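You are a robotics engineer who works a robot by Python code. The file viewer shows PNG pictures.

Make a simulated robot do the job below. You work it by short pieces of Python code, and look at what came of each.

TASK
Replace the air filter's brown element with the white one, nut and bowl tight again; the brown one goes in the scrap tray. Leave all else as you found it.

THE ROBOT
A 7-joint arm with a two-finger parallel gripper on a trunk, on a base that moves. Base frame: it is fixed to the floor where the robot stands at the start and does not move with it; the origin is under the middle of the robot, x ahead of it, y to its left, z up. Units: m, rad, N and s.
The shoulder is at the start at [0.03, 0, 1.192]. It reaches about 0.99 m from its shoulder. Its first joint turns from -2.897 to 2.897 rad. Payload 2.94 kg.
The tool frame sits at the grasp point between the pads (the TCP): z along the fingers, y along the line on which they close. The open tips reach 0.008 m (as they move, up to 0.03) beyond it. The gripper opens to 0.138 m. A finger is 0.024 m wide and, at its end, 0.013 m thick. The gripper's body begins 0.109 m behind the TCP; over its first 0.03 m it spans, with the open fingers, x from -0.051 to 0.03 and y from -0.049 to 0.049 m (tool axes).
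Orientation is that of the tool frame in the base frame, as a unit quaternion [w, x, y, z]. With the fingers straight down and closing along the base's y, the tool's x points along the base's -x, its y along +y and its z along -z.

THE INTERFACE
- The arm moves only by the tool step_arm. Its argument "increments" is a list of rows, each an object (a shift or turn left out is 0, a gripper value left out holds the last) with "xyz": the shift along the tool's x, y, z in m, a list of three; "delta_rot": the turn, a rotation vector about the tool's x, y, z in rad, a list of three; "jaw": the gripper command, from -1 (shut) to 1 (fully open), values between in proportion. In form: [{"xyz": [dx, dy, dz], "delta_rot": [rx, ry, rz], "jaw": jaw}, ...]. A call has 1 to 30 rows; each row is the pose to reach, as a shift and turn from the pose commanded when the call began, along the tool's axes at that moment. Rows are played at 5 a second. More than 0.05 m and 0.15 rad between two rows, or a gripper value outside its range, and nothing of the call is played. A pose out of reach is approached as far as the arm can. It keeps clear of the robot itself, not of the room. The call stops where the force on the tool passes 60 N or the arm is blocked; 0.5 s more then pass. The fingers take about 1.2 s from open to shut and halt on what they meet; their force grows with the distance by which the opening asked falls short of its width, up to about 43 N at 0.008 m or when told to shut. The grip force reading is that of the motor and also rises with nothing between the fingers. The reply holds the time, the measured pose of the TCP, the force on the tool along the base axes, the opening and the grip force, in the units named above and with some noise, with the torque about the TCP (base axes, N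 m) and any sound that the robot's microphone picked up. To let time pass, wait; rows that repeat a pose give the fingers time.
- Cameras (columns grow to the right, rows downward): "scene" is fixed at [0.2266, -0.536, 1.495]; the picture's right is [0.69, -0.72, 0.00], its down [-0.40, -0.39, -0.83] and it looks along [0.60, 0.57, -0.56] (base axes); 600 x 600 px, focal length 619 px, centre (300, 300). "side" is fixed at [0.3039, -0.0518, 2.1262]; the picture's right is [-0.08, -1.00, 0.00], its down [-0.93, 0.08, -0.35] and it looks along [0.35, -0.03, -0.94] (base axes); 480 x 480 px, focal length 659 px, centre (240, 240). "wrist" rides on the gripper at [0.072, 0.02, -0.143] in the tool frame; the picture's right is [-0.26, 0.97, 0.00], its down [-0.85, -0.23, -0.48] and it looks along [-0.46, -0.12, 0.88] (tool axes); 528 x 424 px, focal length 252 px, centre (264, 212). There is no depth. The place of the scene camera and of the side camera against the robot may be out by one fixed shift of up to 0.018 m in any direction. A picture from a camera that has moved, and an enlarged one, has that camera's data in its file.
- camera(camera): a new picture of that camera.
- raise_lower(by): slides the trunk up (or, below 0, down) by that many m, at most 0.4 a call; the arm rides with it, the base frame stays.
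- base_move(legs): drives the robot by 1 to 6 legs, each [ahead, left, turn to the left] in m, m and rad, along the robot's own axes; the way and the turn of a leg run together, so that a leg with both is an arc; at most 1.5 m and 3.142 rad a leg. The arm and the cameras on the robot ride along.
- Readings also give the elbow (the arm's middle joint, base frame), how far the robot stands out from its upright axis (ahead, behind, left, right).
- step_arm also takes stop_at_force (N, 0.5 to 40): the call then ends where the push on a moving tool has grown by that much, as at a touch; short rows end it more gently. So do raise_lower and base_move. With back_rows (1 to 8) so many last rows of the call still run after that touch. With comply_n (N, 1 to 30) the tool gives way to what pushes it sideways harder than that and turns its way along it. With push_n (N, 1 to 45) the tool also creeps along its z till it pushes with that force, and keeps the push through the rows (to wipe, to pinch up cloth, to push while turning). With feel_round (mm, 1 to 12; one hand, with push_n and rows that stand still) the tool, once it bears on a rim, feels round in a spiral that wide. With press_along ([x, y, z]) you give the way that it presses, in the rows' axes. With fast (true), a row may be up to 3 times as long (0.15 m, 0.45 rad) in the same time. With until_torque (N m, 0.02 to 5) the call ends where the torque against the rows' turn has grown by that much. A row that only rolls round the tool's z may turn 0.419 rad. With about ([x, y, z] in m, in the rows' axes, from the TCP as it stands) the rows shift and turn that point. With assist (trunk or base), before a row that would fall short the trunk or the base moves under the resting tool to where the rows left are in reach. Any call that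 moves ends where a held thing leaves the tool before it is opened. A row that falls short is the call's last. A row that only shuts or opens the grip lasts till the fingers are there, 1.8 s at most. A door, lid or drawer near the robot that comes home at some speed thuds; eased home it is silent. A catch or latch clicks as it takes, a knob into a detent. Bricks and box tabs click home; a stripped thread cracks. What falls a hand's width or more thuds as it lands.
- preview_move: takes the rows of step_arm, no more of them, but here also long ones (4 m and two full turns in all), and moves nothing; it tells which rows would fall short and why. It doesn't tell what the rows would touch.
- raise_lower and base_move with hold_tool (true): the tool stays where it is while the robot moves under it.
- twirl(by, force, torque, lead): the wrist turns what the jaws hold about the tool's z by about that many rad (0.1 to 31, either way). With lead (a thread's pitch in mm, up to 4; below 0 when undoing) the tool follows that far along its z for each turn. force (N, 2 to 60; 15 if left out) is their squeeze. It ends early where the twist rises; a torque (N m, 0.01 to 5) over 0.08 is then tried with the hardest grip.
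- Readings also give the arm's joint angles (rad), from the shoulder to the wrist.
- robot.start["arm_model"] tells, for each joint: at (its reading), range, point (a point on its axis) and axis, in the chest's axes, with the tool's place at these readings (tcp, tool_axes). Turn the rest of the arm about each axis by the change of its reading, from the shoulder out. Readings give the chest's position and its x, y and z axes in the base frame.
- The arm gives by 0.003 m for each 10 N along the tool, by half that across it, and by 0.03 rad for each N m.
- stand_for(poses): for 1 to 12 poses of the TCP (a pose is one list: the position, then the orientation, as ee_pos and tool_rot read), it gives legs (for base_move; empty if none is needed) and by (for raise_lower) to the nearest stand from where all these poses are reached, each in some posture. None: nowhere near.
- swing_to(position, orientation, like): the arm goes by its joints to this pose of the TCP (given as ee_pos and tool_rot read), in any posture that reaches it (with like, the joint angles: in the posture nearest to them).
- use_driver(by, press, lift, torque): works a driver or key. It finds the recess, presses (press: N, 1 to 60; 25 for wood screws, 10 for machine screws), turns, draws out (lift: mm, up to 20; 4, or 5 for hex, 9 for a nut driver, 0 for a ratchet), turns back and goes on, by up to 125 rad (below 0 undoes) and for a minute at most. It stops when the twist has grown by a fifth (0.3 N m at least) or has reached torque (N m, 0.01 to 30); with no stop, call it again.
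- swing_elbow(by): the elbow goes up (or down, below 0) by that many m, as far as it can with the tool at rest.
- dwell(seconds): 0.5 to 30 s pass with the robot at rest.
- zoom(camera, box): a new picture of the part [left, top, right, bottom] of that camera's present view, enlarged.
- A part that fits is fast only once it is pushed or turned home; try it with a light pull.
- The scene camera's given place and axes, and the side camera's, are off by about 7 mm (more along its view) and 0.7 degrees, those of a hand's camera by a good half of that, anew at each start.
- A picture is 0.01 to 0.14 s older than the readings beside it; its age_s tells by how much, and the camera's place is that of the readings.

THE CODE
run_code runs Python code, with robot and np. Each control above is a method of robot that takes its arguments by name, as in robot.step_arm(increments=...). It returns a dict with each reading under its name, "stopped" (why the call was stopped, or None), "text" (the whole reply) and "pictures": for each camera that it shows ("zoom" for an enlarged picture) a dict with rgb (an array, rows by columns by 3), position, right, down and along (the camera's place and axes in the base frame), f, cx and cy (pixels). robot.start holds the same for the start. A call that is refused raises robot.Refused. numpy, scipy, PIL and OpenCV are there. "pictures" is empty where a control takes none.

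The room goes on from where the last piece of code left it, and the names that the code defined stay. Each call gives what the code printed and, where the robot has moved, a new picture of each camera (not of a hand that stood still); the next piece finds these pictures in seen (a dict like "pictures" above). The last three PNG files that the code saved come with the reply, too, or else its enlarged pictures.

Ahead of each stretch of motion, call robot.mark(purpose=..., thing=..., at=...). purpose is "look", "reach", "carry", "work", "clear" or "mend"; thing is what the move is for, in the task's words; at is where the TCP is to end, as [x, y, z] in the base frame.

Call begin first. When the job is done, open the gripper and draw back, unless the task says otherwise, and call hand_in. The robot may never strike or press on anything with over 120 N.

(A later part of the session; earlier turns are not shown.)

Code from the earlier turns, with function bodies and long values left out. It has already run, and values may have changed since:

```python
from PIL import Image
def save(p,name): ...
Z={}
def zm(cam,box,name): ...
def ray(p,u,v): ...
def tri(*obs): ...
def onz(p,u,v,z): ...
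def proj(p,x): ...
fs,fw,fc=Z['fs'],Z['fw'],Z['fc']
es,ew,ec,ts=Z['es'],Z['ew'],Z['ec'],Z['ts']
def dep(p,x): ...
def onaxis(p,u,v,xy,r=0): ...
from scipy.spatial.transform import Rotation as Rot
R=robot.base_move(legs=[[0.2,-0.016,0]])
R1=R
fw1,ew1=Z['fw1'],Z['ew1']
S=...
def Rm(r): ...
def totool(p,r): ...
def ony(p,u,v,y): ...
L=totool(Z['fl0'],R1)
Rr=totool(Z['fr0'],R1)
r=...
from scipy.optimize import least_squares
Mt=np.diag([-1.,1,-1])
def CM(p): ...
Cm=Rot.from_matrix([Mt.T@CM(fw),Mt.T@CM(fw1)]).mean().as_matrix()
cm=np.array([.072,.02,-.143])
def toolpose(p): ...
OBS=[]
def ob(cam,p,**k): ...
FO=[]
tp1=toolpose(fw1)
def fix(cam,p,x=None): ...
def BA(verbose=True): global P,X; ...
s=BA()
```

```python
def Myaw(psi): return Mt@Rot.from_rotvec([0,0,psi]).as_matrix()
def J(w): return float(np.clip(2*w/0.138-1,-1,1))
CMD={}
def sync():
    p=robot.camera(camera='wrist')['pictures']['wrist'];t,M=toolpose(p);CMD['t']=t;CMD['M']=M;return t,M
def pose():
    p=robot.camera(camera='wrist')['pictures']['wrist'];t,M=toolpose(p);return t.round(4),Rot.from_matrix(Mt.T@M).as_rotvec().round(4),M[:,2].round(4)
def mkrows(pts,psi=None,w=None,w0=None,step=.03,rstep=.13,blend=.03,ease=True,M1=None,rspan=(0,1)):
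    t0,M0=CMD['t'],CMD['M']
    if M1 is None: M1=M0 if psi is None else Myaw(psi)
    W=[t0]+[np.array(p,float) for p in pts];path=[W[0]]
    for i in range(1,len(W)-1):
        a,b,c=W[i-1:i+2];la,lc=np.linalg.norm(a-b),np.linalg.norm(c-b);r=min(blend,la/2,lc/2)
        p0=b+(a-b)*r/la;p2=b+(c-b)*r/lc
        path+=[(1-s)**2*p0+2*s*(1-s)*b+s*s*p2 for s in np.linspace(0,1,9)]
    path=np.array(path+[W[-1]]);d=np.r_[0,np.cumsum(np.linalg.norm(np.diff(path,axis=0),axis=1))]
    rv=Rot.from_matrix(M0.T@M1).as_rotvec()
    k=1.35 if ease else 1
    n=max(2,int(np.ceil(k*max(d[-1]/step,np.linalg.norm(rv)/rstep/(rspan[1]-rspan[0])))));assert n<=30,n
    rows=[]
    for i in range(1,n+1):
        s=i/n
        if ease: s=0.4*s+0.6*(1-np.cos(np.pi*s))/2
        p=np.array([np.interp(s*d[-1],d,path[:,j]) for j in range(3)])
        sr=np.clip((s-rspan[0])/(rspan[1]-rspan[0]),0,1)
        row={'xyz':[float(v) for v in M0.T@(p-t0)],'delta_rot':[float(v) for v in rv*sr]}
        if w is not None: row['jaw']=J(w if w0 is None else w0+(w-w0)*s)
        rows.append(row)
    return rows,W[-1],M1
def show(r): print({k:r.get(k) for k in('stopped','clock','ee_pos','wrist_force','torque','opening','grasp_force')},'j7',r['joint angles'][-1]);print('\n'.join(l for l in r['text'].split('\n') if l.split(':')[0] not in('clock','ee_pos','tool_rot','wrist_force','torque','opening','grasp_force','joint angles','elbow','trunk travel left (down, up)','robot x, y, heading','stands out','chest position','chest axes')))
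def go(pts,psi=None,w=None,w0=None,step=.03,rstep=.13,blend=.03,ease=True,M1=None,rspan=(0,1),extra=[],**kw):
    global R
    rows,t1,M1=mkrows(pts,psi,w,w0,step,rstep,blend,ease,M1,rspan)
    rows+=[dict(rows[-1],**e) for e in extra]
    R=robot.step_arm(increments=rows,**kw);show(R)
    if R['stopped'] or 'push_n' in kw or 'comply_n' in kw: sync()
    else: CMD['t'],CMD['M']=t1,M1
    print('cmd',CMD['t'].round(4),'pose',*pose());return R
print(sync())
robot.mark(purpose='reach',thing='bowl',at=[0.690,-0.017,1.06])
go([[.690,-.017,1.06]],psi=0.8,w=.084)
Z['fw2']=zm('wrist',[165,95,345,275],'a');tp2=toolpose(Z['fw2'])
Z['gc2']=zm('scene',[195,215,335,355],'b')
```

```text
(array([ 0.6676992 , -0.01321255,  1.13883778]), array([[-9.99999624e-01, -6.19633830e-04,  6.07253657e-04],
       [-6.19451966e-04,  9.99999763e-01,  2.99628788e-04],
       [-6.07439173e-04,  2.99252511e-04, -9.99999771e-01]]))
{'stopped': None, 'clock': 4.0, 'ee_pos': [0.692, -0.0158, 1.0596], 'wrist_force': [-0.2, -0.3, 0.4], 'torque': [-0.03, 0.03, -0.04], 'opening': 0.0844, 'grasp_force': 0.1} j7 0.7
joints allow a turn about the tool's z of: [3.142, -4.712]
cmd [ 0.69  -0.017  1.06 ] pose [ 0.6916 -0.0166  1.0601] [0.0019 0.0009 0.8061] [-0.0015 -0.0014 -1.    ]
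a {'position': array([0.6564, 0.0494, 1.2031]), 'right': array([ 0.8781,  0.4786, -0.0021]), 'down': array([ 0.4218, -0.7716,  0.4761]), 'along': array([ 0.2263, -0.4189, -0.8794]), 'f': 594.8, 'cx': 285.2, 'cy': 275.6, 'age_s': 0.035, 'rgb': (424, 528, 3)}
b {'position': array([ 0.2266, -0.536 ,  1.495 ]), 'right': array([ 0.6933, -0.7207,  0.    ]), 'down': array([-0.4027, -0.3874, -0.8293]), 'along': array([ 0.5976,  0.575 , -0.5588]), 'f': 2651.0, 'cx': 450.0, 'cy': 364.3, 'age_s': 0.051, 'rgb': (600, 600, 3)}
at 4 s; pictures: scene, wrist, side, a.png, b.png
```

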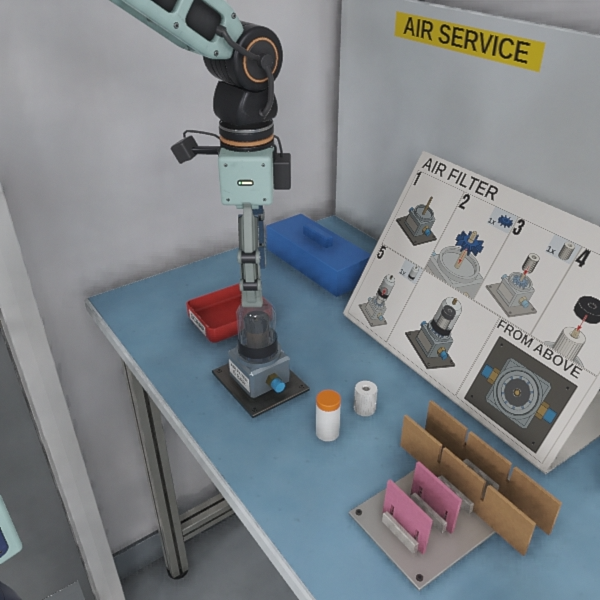

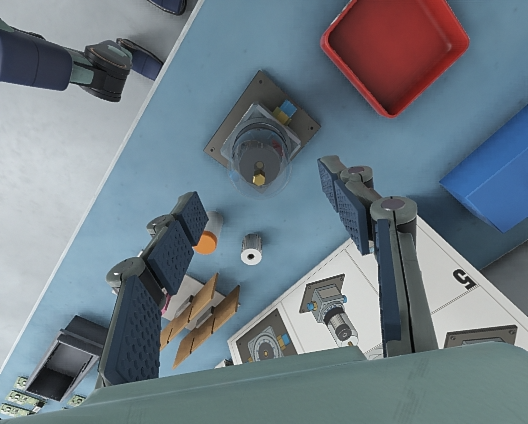

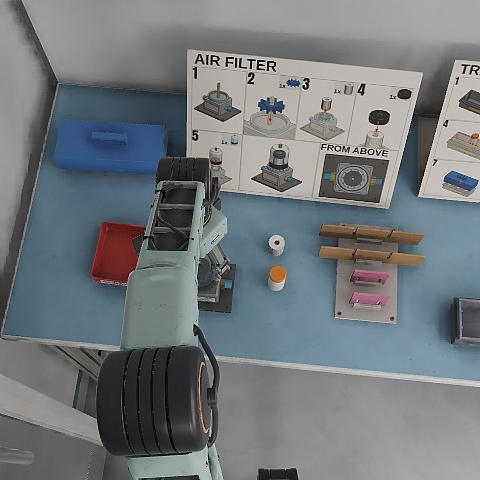

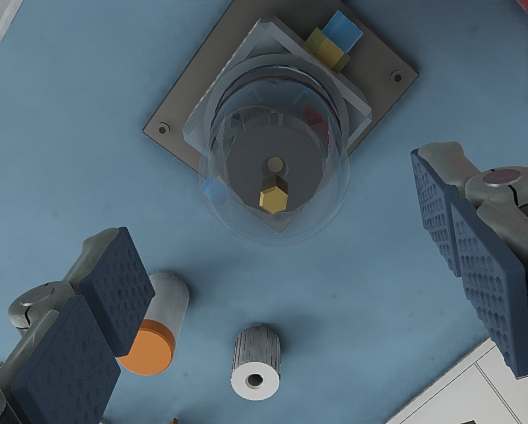

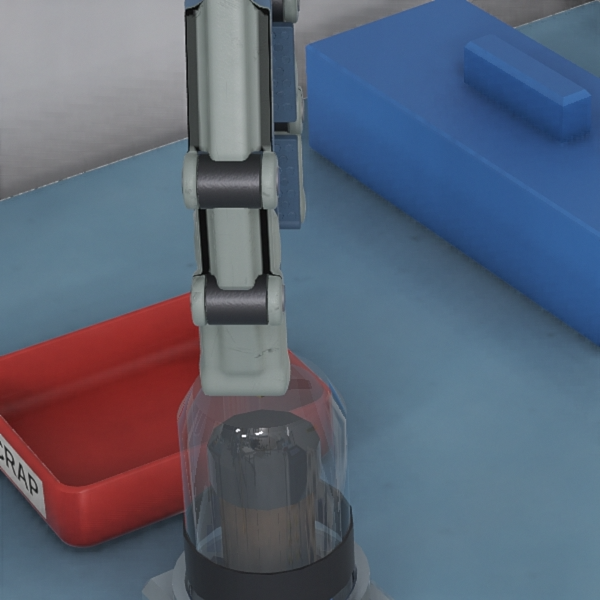

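```python
Z['fw2b']=zm('wrist',[198,66,328,196],'a');Z['fl2']=zm('wrist',[160,180,270,290],'b');Z['fr2']=zm('wrist',[300,145,375,220],'c')
```

```text
a {'position': array([0.6564, 0.0494, 1.2031]), 'right': array([ 0.8781,  0.4786, -0.0021]), 'down': array([ 0.4218, -0.7716,  0.4761]), 'along': array([ 0.2263, -0.4189, -0.8794]), 'f': 823.5, 'cx': 267.3, 'cy': 476.2, 'age_s': 0.035, 'rgb': (424, 528, 3)}
b {'position': array([0.6564, 0.0494, 1.2031]), 'right': array([ 0.8781,  0.4786, -0.0021]), 'down': array([ 0.4218, -0.7716,  0.4761]), 'along': array([ 0.2263, -0.4189, -0.8794]), 'f': 973.2, 'cx': 452.9, 'cy': 123.3, 'age_s': 0.035, 'rgb': (424, 528, 3)}
c {'position': array([0.6564, 0.0494, 1.2031]), 'right': array([ 0.8781,  0.4786, -0.0021]), 'down': array([ 0.4218, -0.7716,  0.4761]), 'along': array([ 0.2263, -0.4189, -0.8794]), 'f': 1427.4, 'cx': -151.5, 'cy': 378.8, 'age_s': 0.035, 'rgb': (424, 528, 3)}
at 4 s; pictures: a.png, b.png, c.png
```

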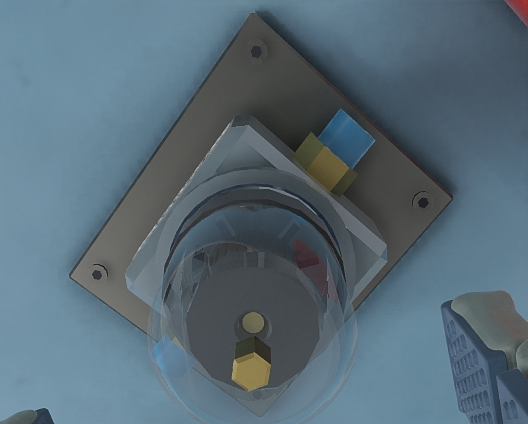

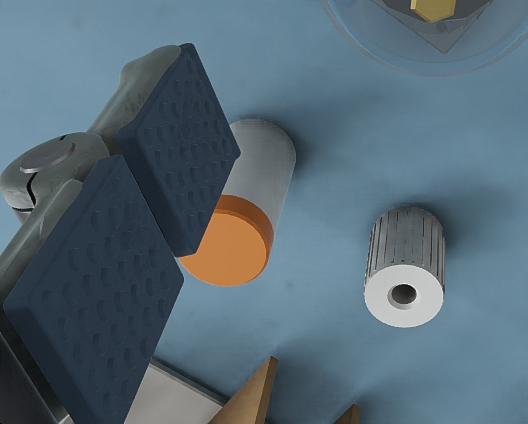

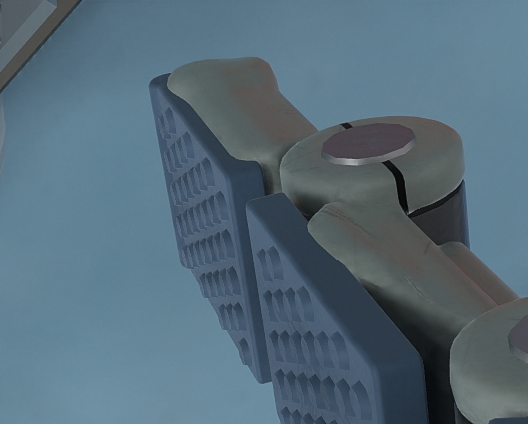

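```python
ob('w',Z['fw2b'],hex=(251.3,371),s1=(256.3,51.5),s2=(96,274.5),s4=(423,202.5),stud=(253,322.5))
ob('w',fw1,stud=(265.5,279.5));ob('d',fs,stud=(227,158.5))
ob('w',Z['fl2'],el=(403.5,296))
for sx,sy,p,u,v in[(1,-1,Z['fl2'],192,43),(-1,-1,Z['fl2'],241,154),(1,1,Z['fr2'],149,82),(-1,1,Z['fr2'],182,263)]:FO.append(('w',p,tp2,sx,sy,.0844,u,v))
s=BA();print(s.fun.round(1))
```

```text
[-0.0046  0.0019  0.0072  0.001  -0.0028  0.0047 -0.0017 -0.008   0.0042
 -0.0124 -0.0028  0.0015  0.0038  0.0048 -0.0068  0.0037  0.0047  0.0022
  0.0043 -0.0065 -0.0054]
rms 0.46598500559678474 max 1.8018453041047386 tips [0.0844] [0.0253]
bt [ 0.6838 -0.1621  0.9245] [0.0005 0.0006 0.0012]
el [ 0.7554 -0.1694  0.8985] [0.0005 0.0006 0.0013]
hex [ 0.6909 -0.0178  1.0109] [0.0004 0.0003 0.0008]
s1 [0.6598 0.0397 0.865 ] [0.0005 0.0004 0.0012]
s2 [ 0.6406 -0.0611  0.8661] [0.0005 0.0004 0.0011]
s3 [ 0.7219 -0.0763  0.8655] [0.0006 0.0005 0.0014]
s4 [0.7407 0.0244 0.8658] [0.0006 0.0004 0.0018]
stud [ 0.6909 -0.0181  0.9718] [0.0006 0.0005 0.0022]
screw mid [ 0.6908 -0.0183  0.8656]
[-1.1  0.5  1.8  0.2 -0.5  0.8 -0.2 -1.1  0.6 -1.2 -0.3  0.1  0.5  0.7
 -1.   0.4  0.5  0.2  0.4 -0.6 -0.5  0.5  0.3  0.1  0.5 -0.1  1.1 -0.2
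  0.   0.6 -0.  -0.   0.1  0.2 -0.2 -0.3 -0.8  0.1 -0.4 -0.4 -0.2 -0.4
 -0.1  0.4 -0.   0.2  0.2 -0.2 -0.1  0.4 -0.3 -0.1  0.7 -0.1  0.3 -0.2
  0.3  0.3 -0.1 -0.7  0.  -0.3 -0.7 -0.   0.6 -0.4  0.4  0.2  0.1 -0.7
 -0.  -0.4 -0.2  0.3 -0.3 -0.4  0.4  0.1 -0.2  0.8 -0.3  0.  -0.2 -0.1
 -0.2 -0.1  0.3 -0.   0.1  0.4 -0.7  0.3 -0.1  0.4 -0.3 -0.4  0.3 -0.3
 -0.5  0.4 -0.1 -0.1 -0.6  0.6  0.6  0.1 -0.4 -0.2  0.4 -0.2  0.1]
at 4 s; pictures: none, as the robot has not moved
```

```python
AX=np.array([.6909,-.018])
robot.mark(purpose='reach',thing='bowl',at=[*AX,0.983])
sync()
go([[*AX,.983]],psi=0.8,w=.070,w0=.084,step=.025)
Z['fw3']=zm('wrist',[165,130,345,310],'a');Z['gc3']=zm('scene',[200,285,330,425],'b')
```

```text
{'stopped': None, 'clock': 5.6, 'ee_pos': [0.6902, -0.018, 0.9826], 'wrist_force': [0.7, 0.4, 0.3], 'torque': [0.02, 0.01, -0.01], 'opening': 0.0689, 'grasp_force': 0.1} j7 0.646
joints allow a turn about the tool's z of: [3.142, -4.712]
cmd [ 0.6909 -0.018   0.983 ] pose [ 0.6897 -0.016   0.9834] [-0.0047  0.002   0.7962] [-0.     0.005 -1.   ]
a {'position': array([0.6536, 0.0487, 1.1267]), 'right': array([0.8732, 0.4873, 0.0023]), 'down': array([ 0.4287, -0.7704,  0.4718]), 'along': array([ 0.2317, -0.411 , -0.8817]), 'f': 594.8, 'cx': 285.2, 'cy': 193.2, 'age_s': 0.047, 'rgb': (424, 528, 3)}
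b {'position': array([ 0.2266, -0.536 ,  1.495 ]), 'right': array([ 0.6933, -0.7207,  0.    ]), 'down': array([-0.4027, -0.3874, -0.8293]), 'along': array([ 0.5976,  0.575 , -0.5588]), 'f': 2651.0, 'cx': 450.0, 'cy': 64.3, 'age_s': 0.097, 'rgb': (600, 600, 3)}
at 6 s; pictures: scene, wrist, side, a.png, b.png
```

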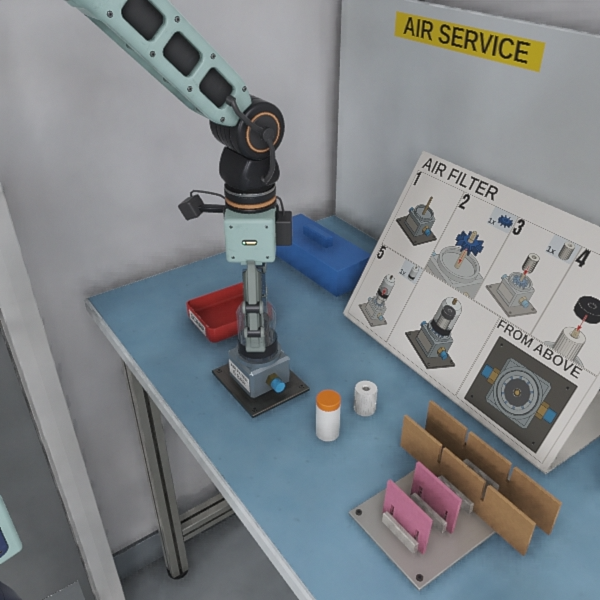

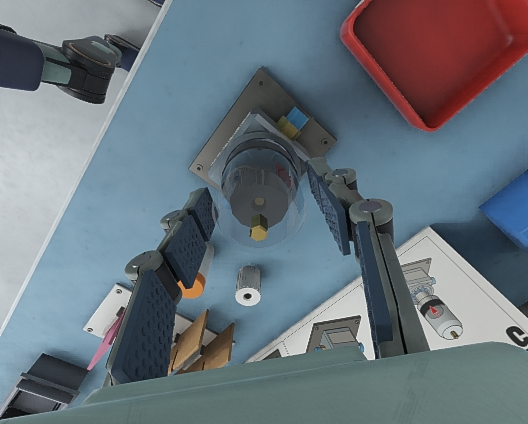

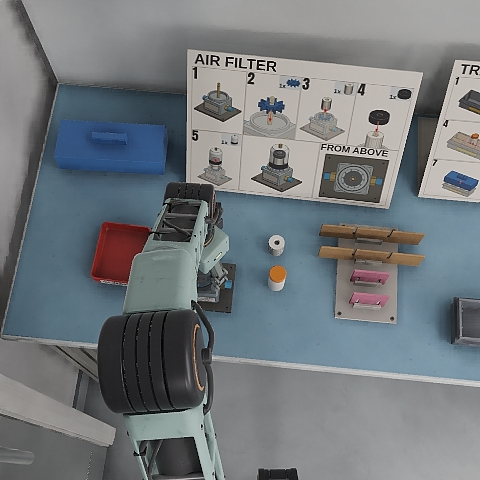

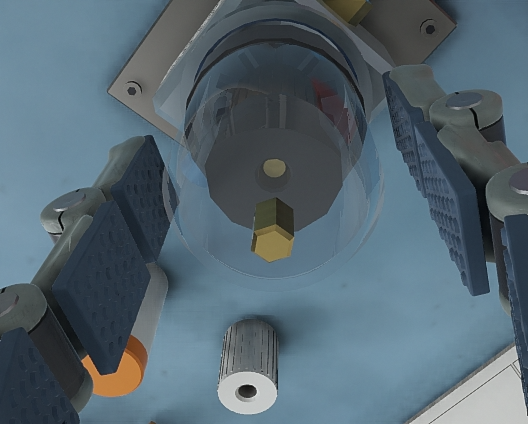

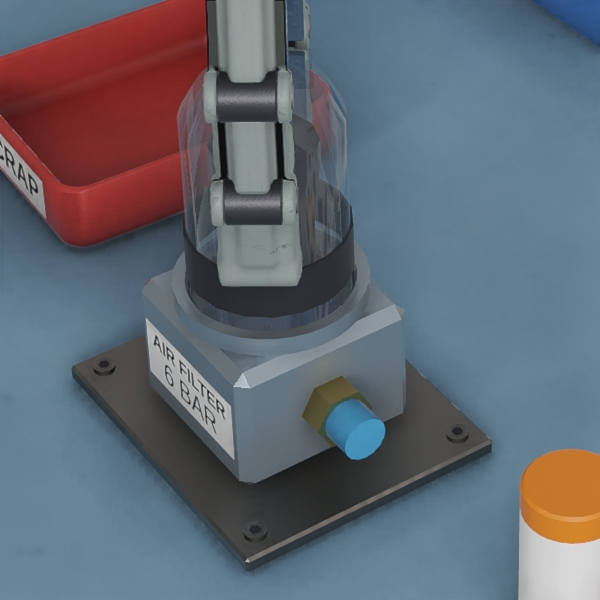

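```python
ob('w',Z['fw3'],hex=(272.7,246),stud=(274.5,168),s2=(131.5,91),s4=(430,29),el=(247.3,392.5))
s=BA()
def intool(p):
    t,M=toolpose(p);q=fix('w',p);q['position']=M.T@(q['position']-t)
    for k in('right','down','along'):q[k]=M.T@q[k]
    return q
q=intool(Z['fw3']);t,M=toolpose(Z['fw3'])
print(onz(q,272.7,246,t[2]-P['hex'][2]),onz(q,274.5,168,t[2]-P['stud'][2]),M.T@(P['hex']-t),M.T@(P['stud']-t))
print(R['text'])
```

```text
[-0.0054  0.0012  0.0068  0.0064 -0.001   0.0057 -0.003  -0.0078  0.004
 -0.0139 -0.0028  0.0057  0.0048  0.0034 -0.0054  0.0016  0.0015  0.0037
  0.0035 -0.009  -0.0029]
rms 0.6426764567124006 max 2.459896066464946 tips [0.0844] [0.0252]
bt [ 0.6834 -0.1622  0.9221] [0.0005 0.0005 0.0011]
el [ 0.7555 -0.1695  0.8954] [0.0004 0.0006 0.001 ]
hex [ 0.6907 -0.0177  1.0097] [0.0003 0.0003 0.0007]
s1 [0.6593 0.0406 0.863 ] [0.0004 0.0004 0.0011]
s2 [ 0.6399 -0.0605  0.8639] [0.0004 0.0004 0.0009]
s3 [ 0.7216 -0.0759  0.8629] [0.0005 0.0005 0.0012]
s4 [0.741  0.0255 0.8623] [0.0006 0.0004 0.0016]
stud [ 0.6908 -0.0179  0.9699] [0.0005 0.0004 0.0016]
screw mid [ 0.6904 -0.0176  0.863 ]
[-0.00166842 -0.00040083 -0.02637455] [-0.0017421  -0.00059943  0.01345196] [-0.00183951 -0.00031351 -0.02638259] [-0.00216214 -0.00056301  0.01344238]
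clock: 5.6
ee_pos: [0.6902, -0.018, 0.9826]
tool_rot: [-0.002, 0.389, 0.921, 0.002]
wrist_force: [0.7, 0.4, 0.3]
torque: [0.02, 0.01, -0.01]
opening: 0.0689
grasp_force: 0.1
joint angles: [-0.183, 0.508, -0.234, 1.911, 0.173, 0.744, 0.646]
elbow: [0.4319, 0.0131, 1.4898]
joints allow a turn about the tool's z of: [3.142, -4.712]
trunk travel left (down, up): [-0.412, 0.042]
robot x, y, heading: [0.2025, -0.015, 0.005]
stands out: [0.546, 0.283, 0.283, 0.283]
chest position: [0.1997, -0.0162, 1.1912]
chest axes: [[1.0, 0.0, -0.0001], [0.0, 1.0, -0.0001], [0.0001, 0.0001, 1.0]]
at 6 s; pictures: none, as the robot has not moved
```

```python
robot.mark(purpose='reach',thing='bowl',at=[*AX,0.983])
t,M=sync();rv=Rot.from_matrix(M.T@Myaw(0.796)).as_rotvec()
R=robot.step_arm(increments=[{'xyz':[-.0016,-.0005,0],'delta_rot':list(rv*.7),'jaw':J(.061)},{'xyz':[-.0016,-.0005,0],'delta_rot':list(rv*.7),'jaw':J(.047)}]);show(R);print(pose())
Z['fw4']=zm('wrist',[165,130,345,310],'a')
```

```text
{'stopped': None, 'clock': 6.5, 'ee_pos': [0.6907, -0.0188, 0.9838], 'wrist_force': [0.0, 2.9, -0.5], 'torque': [0.15, -0.19, 0.02], 'opening': 0.0539, 'grasp_force': 32.9} j7 0.649
joints allow a turn about the tool's z of: [3.142, -4.712]
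(array([ 0.6913, -0.0179,  0.983 ]), array([-0.003 , -0.0047,  0.7959]), array([ 5.4e-03,  9.0e-04, -1.0e+00]))
a {'position': array([0.6544, 0.0474, 1.1259]), 'right': array([0.8731, 0.4876, 0.005 ]), 'down': array([ 0.4264, -0.7683,  0.4773]), 'along': array([ 0.2366, -0.4146, -0.8788]), 'f': 594.8, 'cx': 285.2, 'cy': 193.2, 'age_s': 0.028, 'rgb': (424, 528, 3)}
at 6 s; pictures: scene, wrist, side, a.png
```

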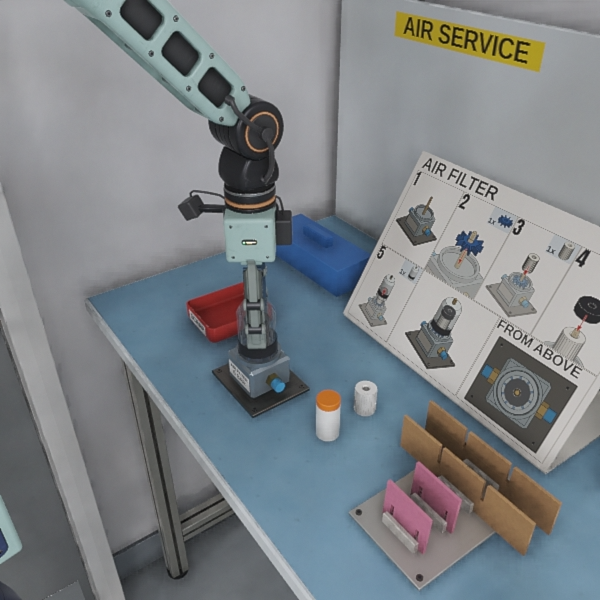

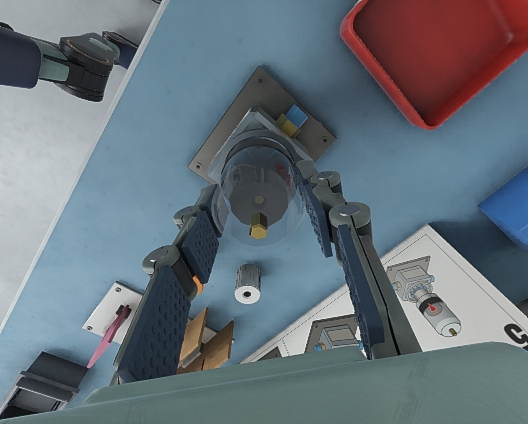

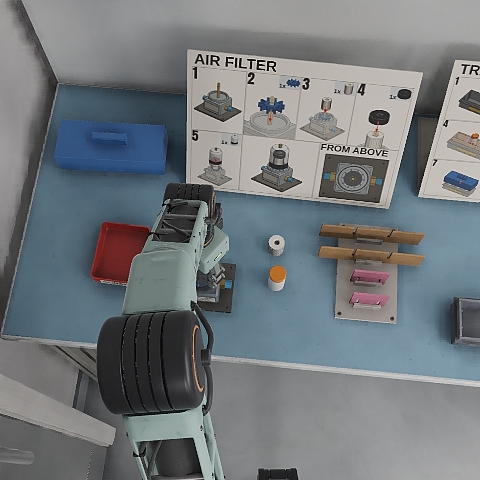

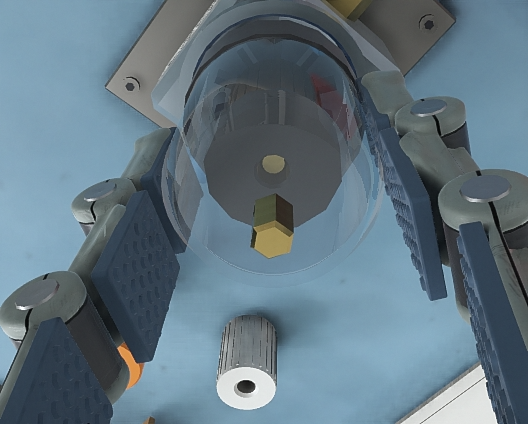

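```python
robot.mark(purpose='work',thing='bowl',at=[*AX,0.985])
R=robot.twirl(by=-3.14,force=35,torque=2.0,lead=-2);show(R);print(pose())
Z['fw5']=zm('wrist',[165,130,345,310],'a');Z['gc5']=zm('scene',[200,285,330,425],'b')
```

```text
{'stopped': None, 'clock': 12.0, 'ee_pos': [0.6902, -0.0158, 0.9854], 'wrist_force': [1.1, -0.2, 0.3], 'torque': [0.04, 0.03, 0.0], 'opening': 0.0682, 'grasp_force': 0.1} j7 -2.037
mean force: [-0.16, 0.26, -1.16]
fingers rolled: -3.142
strokes: 2
(array([ 0.6913, -0.0156,  0.9865]), array([-1.8000e-03,  4.8000e-03, -2.3462e+00]), array([-0.0027, -0.0029, -1.    ]))
a {'position': array([ 0.7278, -0.0806,  1.1296]), 'right': array([-0.8728, -0.488 ,  0.0037]), 'down': array([-0.428 ,  0.7691,  0.4746]), 'along': array([-0.2344,  0.4127, -0.8802]), 'f': 594.8, 'cx': 285.2, 'cy': 193.2, 'age_s': 0.029, 'rgb': (424, 528, 3)}
b {'position': array([ 0.2266, -0.536 ,  1.495 ]), 'right': array([ 0.6933, -0.7207,  0.    ]), 'down': array([-0.4027, -0.3874, -0.8293]), 'along': array([ 0.5976,  0.575 , -0.5588]), 'f': 2651.0, 'cx': 450.0, 'cy': 64.3, 'age_s': 0.079, 'rgb': (600, 600, 3)}
at 12 s; pictures: scene, wrist, side, a.png, b.png
```

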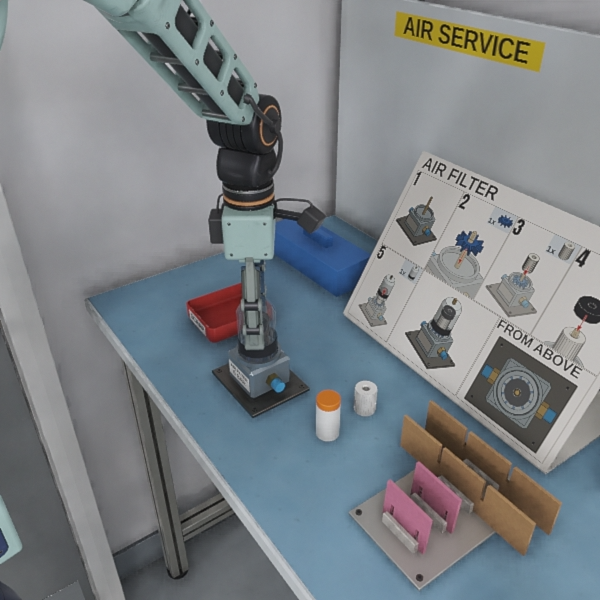

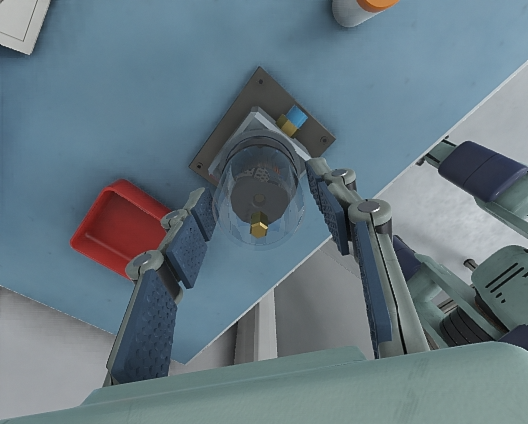

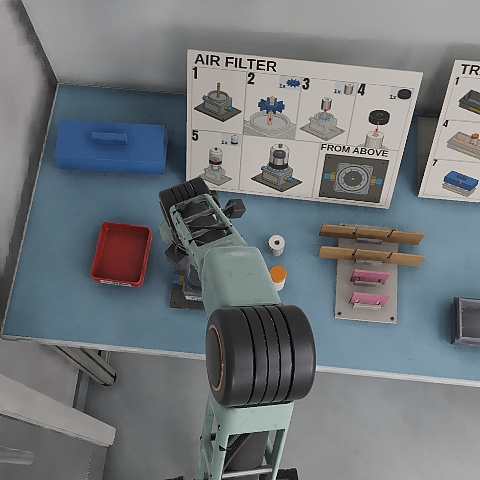

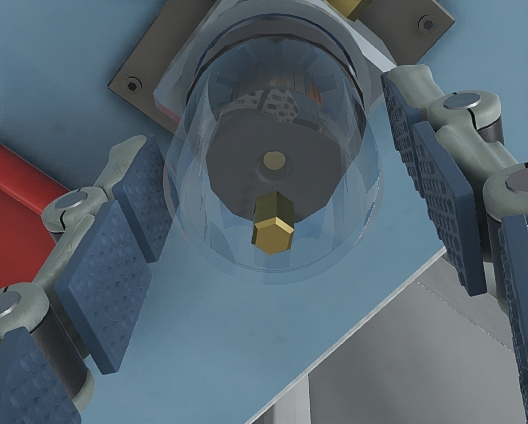

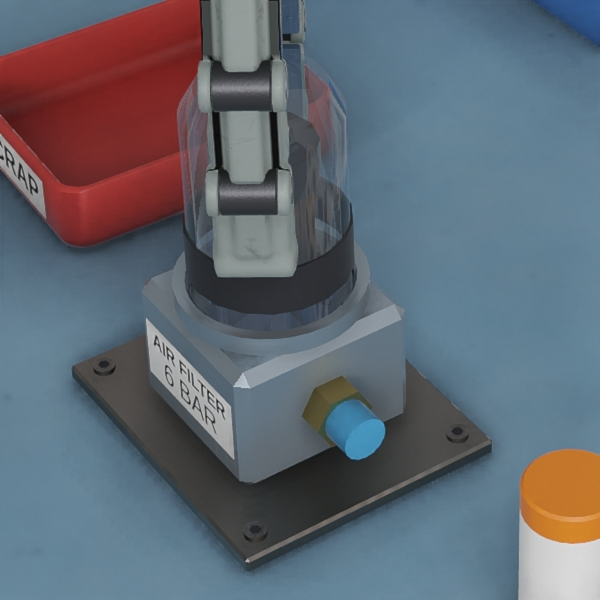

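```python
ob('w',Z['fw5'],stud=(273.7,161),s4=(131.5,85),s2=(427,24))
s=BA()
def prof(p,u0,u1,v0,v1): return np.asarray(p['rgb'],float)[v0:v1,u0:u1].mean((1,2)).round()
for k in('fc','gc3','gc5'):print(k,prof(Z[k],262,282,305,326))
print(R['joint angles'])
im=np.hstack([Z[k]['rgb'][240:360,170:380] for k in('gc3','gc5')]);Image.fromarray(im.astype(np.uint8)).resize((1260,360),Image.BICUBIC).save('a.png')
```

```text
[-0.0048  0.0014  0.0069  0.0038  0.0013  0.0074 -0.0018 -0.0071  0.0034
 -0.0124 -0.0024  0.0046  0.0036  0.0035 -0.0058  0.0036  0.0021  0.0048
  0.0036 -0.0073 -0.0049]
rms 0.7642312867101252 max 2.624300046653294 tips [0.0844] [0.0254]
bt [ 0.6837 -0.1611  0.923 ] [0.0005 0.0005 0.001 ]
el [ 0.7556 -0.1685  0.8967] [0.0004 0.0005 0.001 ]
hex [ 0.6909 -0.0171  1.0104] [0.0003 0.0003 0.0006]
s1 [0.6601 0.0412 0.8638] [0.0004 0.0003 0.0011]
s2 [ 0.6407 -0.0596  0.8646] [0.0003 0.0003 0.0009]
s3 [ 0.7221 -0.0749  0.8638] [0.0005 0.0004 0.0011]
s4 [0.7414 0.0261 0.8642] [0.0004 0.0003 0.0012]
stud [ 0.6908 -0.0167  0.9726] [0.0003 0.0003 0.0009]
screw mid [ 0.6911 -0.0168  0.8641]
fc [55. 54. 55. 54. 54. 54. 53. 53. 53. 53. 52. 56. 73. 84. 84. 83. 83. 82.
 82. 82. 81.]
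gc3 [49. 49. 49. 49. 49. 49. 49. 49. 49. 48. 48. 52. 69. 80. 80. 79. 79. 79.
 79. 78. 78.]
gc5 [50. 50. 50. 50. 50. 50. 49. 49. 52. 67. 81. 81. 80. 80. 80. 80. 80. 80.
 80. 80. 79.]
[0.408, 0.545, 0.511, 1.911, -0.372, 0.782, -2.037]
at 12 s; pictures: a.png
```

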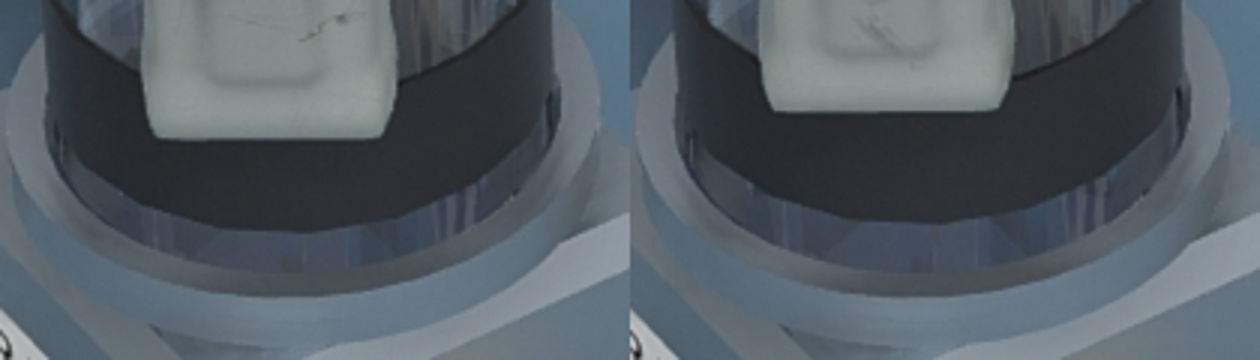

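```python
AX=np.array([.6909,-.0169])
robot.mark(purpose='work',thing='bowl',at=[*AX,0.995])
R=robot.twirl(by=-20,force=25,torque=1.0,lead=-2.5);show(R);print(pose(),R['joint angles'])
Z['fw6']=zm('wrist',[165,130,345,310],'a');Z['gc6']=zm('scene',[200,285,330,425],'b')
```

```text
{'stopped': 'it has come off its thread and is still held', 'clock': 34.8, 'ee_pos': [0.6908, -0.0183, 0.9945], 'wrist_force': [0.3, -0.2, -0.5], 'torque': [0.03, 0.01, -0.01], 'opening': 0.054, 'grasp_force': 41.2} j7 -2.969
fingers rolled: -10.647
strokes: 4
stopped: it has come off its thread and is still held
(array([ 0.6923, -0.0173,  0.9958]), array([-0.0073,  0.0028,  2.7032]), array([ 0.0047,  0.0031, -1.    ])) [0.771, 0.724, 1.014, 1.909, -0.761, 0.949, -2.969]
a {'position': array([ 0.7653, -0.0053,  1.1392]), 'right': array([ 0.172 , -0.9851, -0.0024]), 'down': array([-0.8688, -0.1528,  0.4711]), 'along': array([-0.4645, -0.079 , -0.8821]), 'f': 594.8, 'cx': 285.2, 'cy': 193.2, 'age_s': 0.055, 'rgb': (424, 528, 3)}
b {'position': array([ 0.2266, -0.536 ,  1.495 ]), 'right': array([ 0.6933, -0.7207,  0.    ]), 'down': array([-0.4027, -0.3874, -0.8293]), 'along': array([ 0.5976,  0.575 , -0.5588]), 'f': 2651.0, 'cx': 450.0, 'cy': 64.3, 'age_s': 0.071, 'rgb': (600, 600, 3)}
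at 35 s; pictures: scene, wrist, side, a.png, b.png
```

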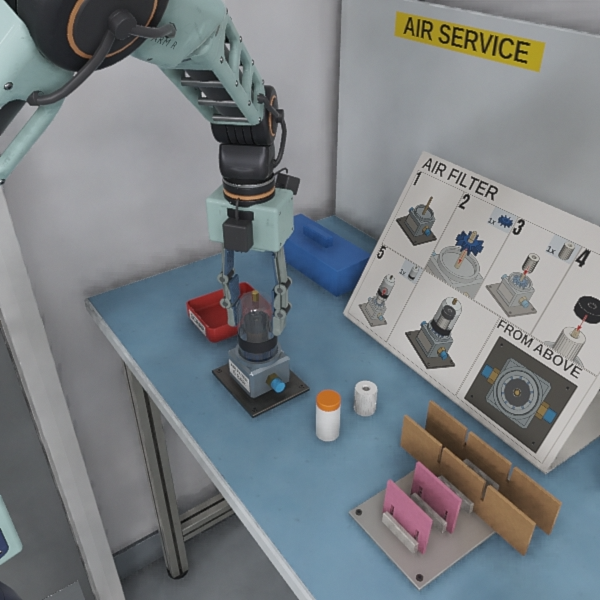

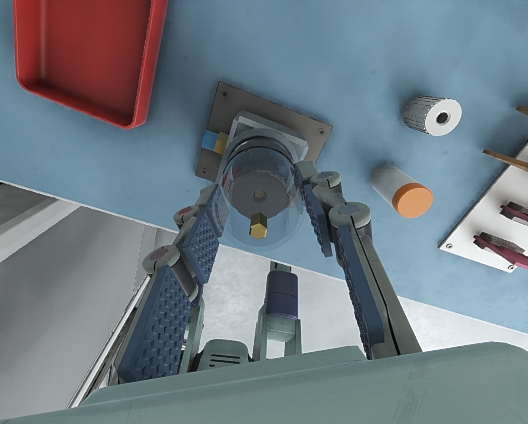

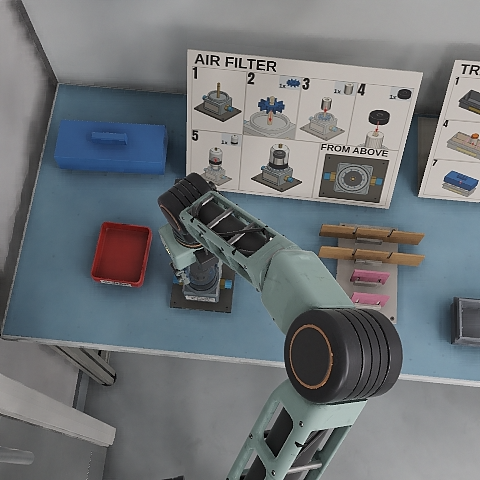

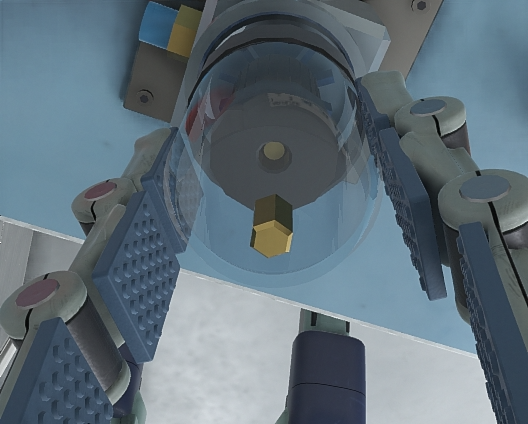

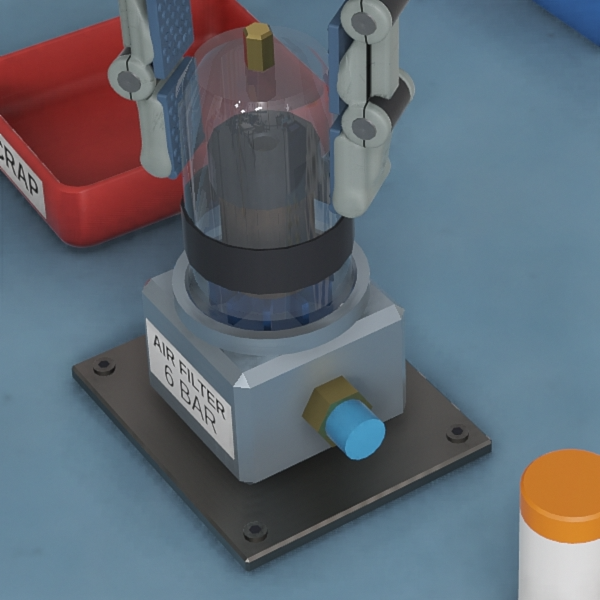

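```python
BW=np.array([.808,-.035])
robot.mark(purpose='carry',thing='bowl',at=[*BW,0.925])
sync()
go([[*AX,1.08],[*BW,1.08],[*BW,.940]],psi=-1.4,step=.035,rstep=.14,blend=.03)
print(R['joint angles'])
Z['fw7']=zm('wrist',[165,100,345,280],'a');Z['gc7']=zm('scene',[210,265,350,405],'b')
```

```text
{'stopped': None, 'clock': 39.6, 'ee_pos': [0.8068, -0.0357, 0.9375], 'wrist_force': [0.4, 0.5, -0.5], 'torque': [-0.02, -0.04, -0.01], 'opening': 0.054, 'grasp_force': 41.4} j7 -1.11
joints allow a turn about the tool's z of: [5.061, -2.269]
cmd [ 0.808 -0.035  0.94 ] pose [ 0.806  -0.0354  0.9377] [ 0.0026  0.0044 -1.4022] [-0.0016 -0.0044 -1.    ]
[0.356, 0.892, 0.51, 1.445, -0.496, 0.937, -1.11]
a {'position': array([ 0.7744, -0.1024,  1.081 ]), 'right': array([-9.072e-01,  4.207e-01, -6.000e-04]), 'down': array([0.3707, 0.8001, 0.4715]), 'along': array([ 0.1988,  0.4276, -0.8818]), 'f': 594.8, 'cx': 285.2, 'cy': 263.8, 'age_s': 0.051, 'rgb': (424, 528, 3)}
b {'position': array([ 0.2266, -0.536 ,  1.495 ]), 'right': array([ 0.6933, -0.7207,  0.    ]), 'down': array([-0.4027, -0.3874, -0.8293]), 'along': array([ 0.5976,  0.575 , -0.5588]), 'f': 2651.0, 'cx': 385.7, 'cy': 150.0, 'age_s': 0.068, 'rgb': (600, 600, 3)}
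at 40 s; pictures: scene, wrist, side, a.png, b.png
```

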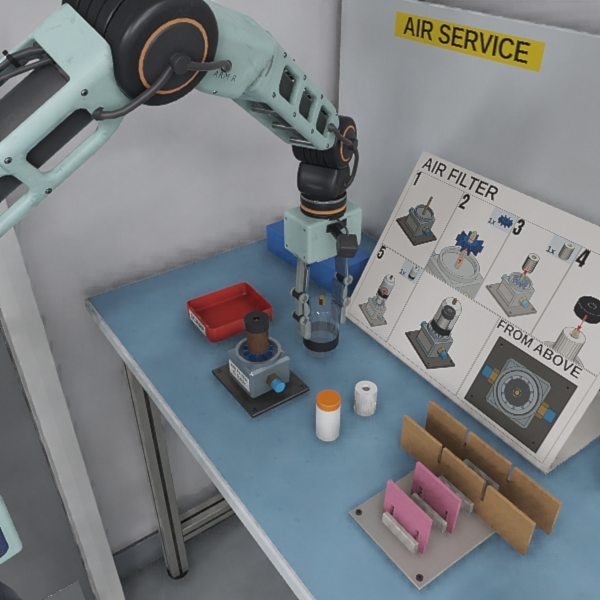

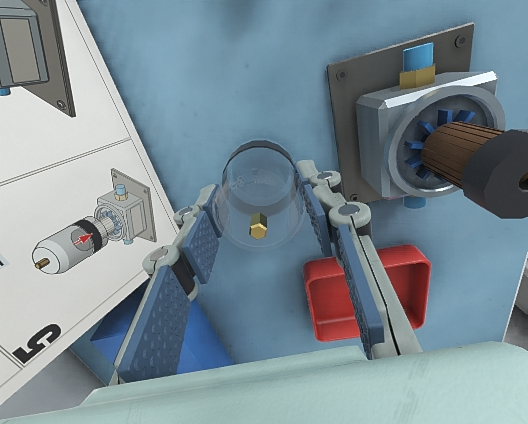

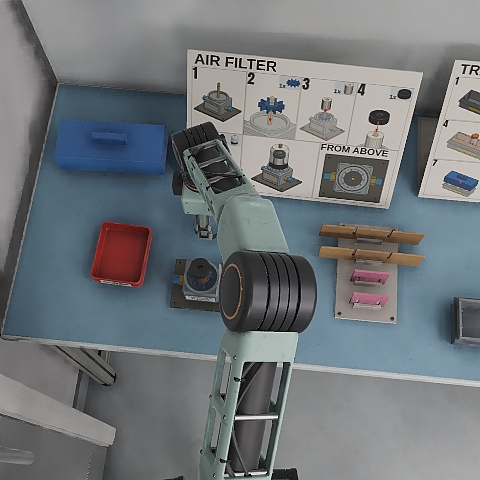

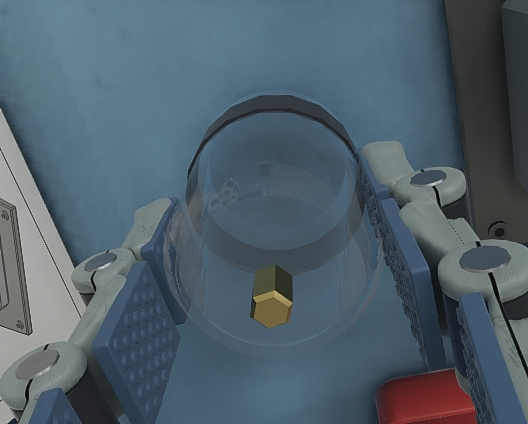

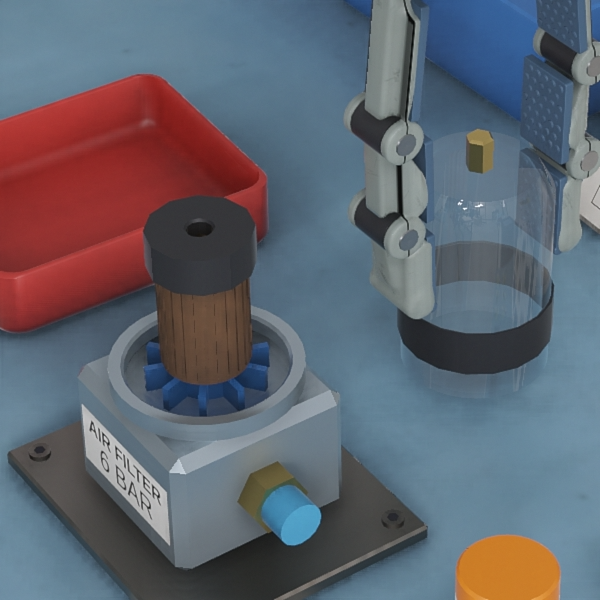

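```python
Z['nut_tight_w']=zm('wrist',[378,80,528,230],'c')
Z['nut_tight_c']=zm('scene',[210,290,310,390],'b')
go([[*BW,.918]],step=.004,ease=False,stop_at_force=3)
q=fix('c',Z['gc7'])
for n,u,v,r in [('nut top',200,227,0),('nut top front',203,261,.0178),('nut bot',204,294,.0178),('el bot',207,383,.015),('ring top',211,421,.032)]:print(n,onaxis(q,u,v,AX,r).round(4))
zm('scene',[270,275,370,375],'a');
```

```text
c {'position': array([ 0.7744, -0.1024,  1.081 ]), 'right': array([-9.072e-01,  4.207e-01, -6.000e-04]), 'down': array([0.3707, 0.8001, 0.4715]), 'along': array([ 0.1988,  0.4276, -0.8818]), 'f': 713.7, 'cx': -218.2, 'cy': 373.1, 'age_s': 0.051, 'rgb': (424, 528, 3)}
b {'position': array([ 0.2266, -0.536 ,  1.495 ]), 'right': array([ 0.6933, -0.7207,  0.    ]), 'down': array([-0.4027, -0.3874, -0.8293]), 'along': array([ 0.5976,  0.575 , -0.5588]), 'f': 3711.4, 'cx': 540.0, 'cy': 60.0, 'age_s': 0.068, 'rgb': (600, 600, 3)}
{'stopped': "stopped in row 5: the force on the tool changed by as much as was asked; the commanded pose now lies on the row's line, as far along as the tool got", 'clock': 41.1, 'ee_pos': [0.8063, -0.0363, 0.9285], 'wrist_force': [-0.8, 0.0, 0.9], 'torque': [-0.05, -0.01, -0.01], 'opening': 0.054, 'grasp_force': 41.5} j7 -1.107
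joints allow a turn about the tool's z of: [5.061, -2.269]
stopped in row 5: the force on the tool changed by as much as was asked; the commanded pose now lies on the row's line, as far along as the tool got
cmd [ 0.8068 -0.0354  0.9289] pose [ 0.8068 -0.0354  0.9289] [ 0.0015  0.0038 -1.403 ] [-0.0018 -0.0033 -1.    ]
nut top [ 0.6912 -0.0171  0.9765]
nut top front [ 0.6798 -0.0308  0.9759]
nut bot [ 0.6796 -0.0306  0.9624]
el bot [ 0.6809 -0.0281  0.9225]
ring top [ 0.6702 -0.0413  0.9202]
a {'position': array([ 0.2266, -0.536 ,  1.495 ]), 'right': array([ 0.6933, -0.7207,  0.    ]), 'down': array([-0.4027, -0.3874, -0.8293]), 'along': array([ 0.5976,  0.575 , -0.5588]), 'f': 3711.4, 'cx': 180.0, 'cy': 150.0, 'age_s': 0.047, 'rgb': (600, 600, 3)}
at 41 s; pictures: scene, wrist, side, c.png, b.png, a.png
```

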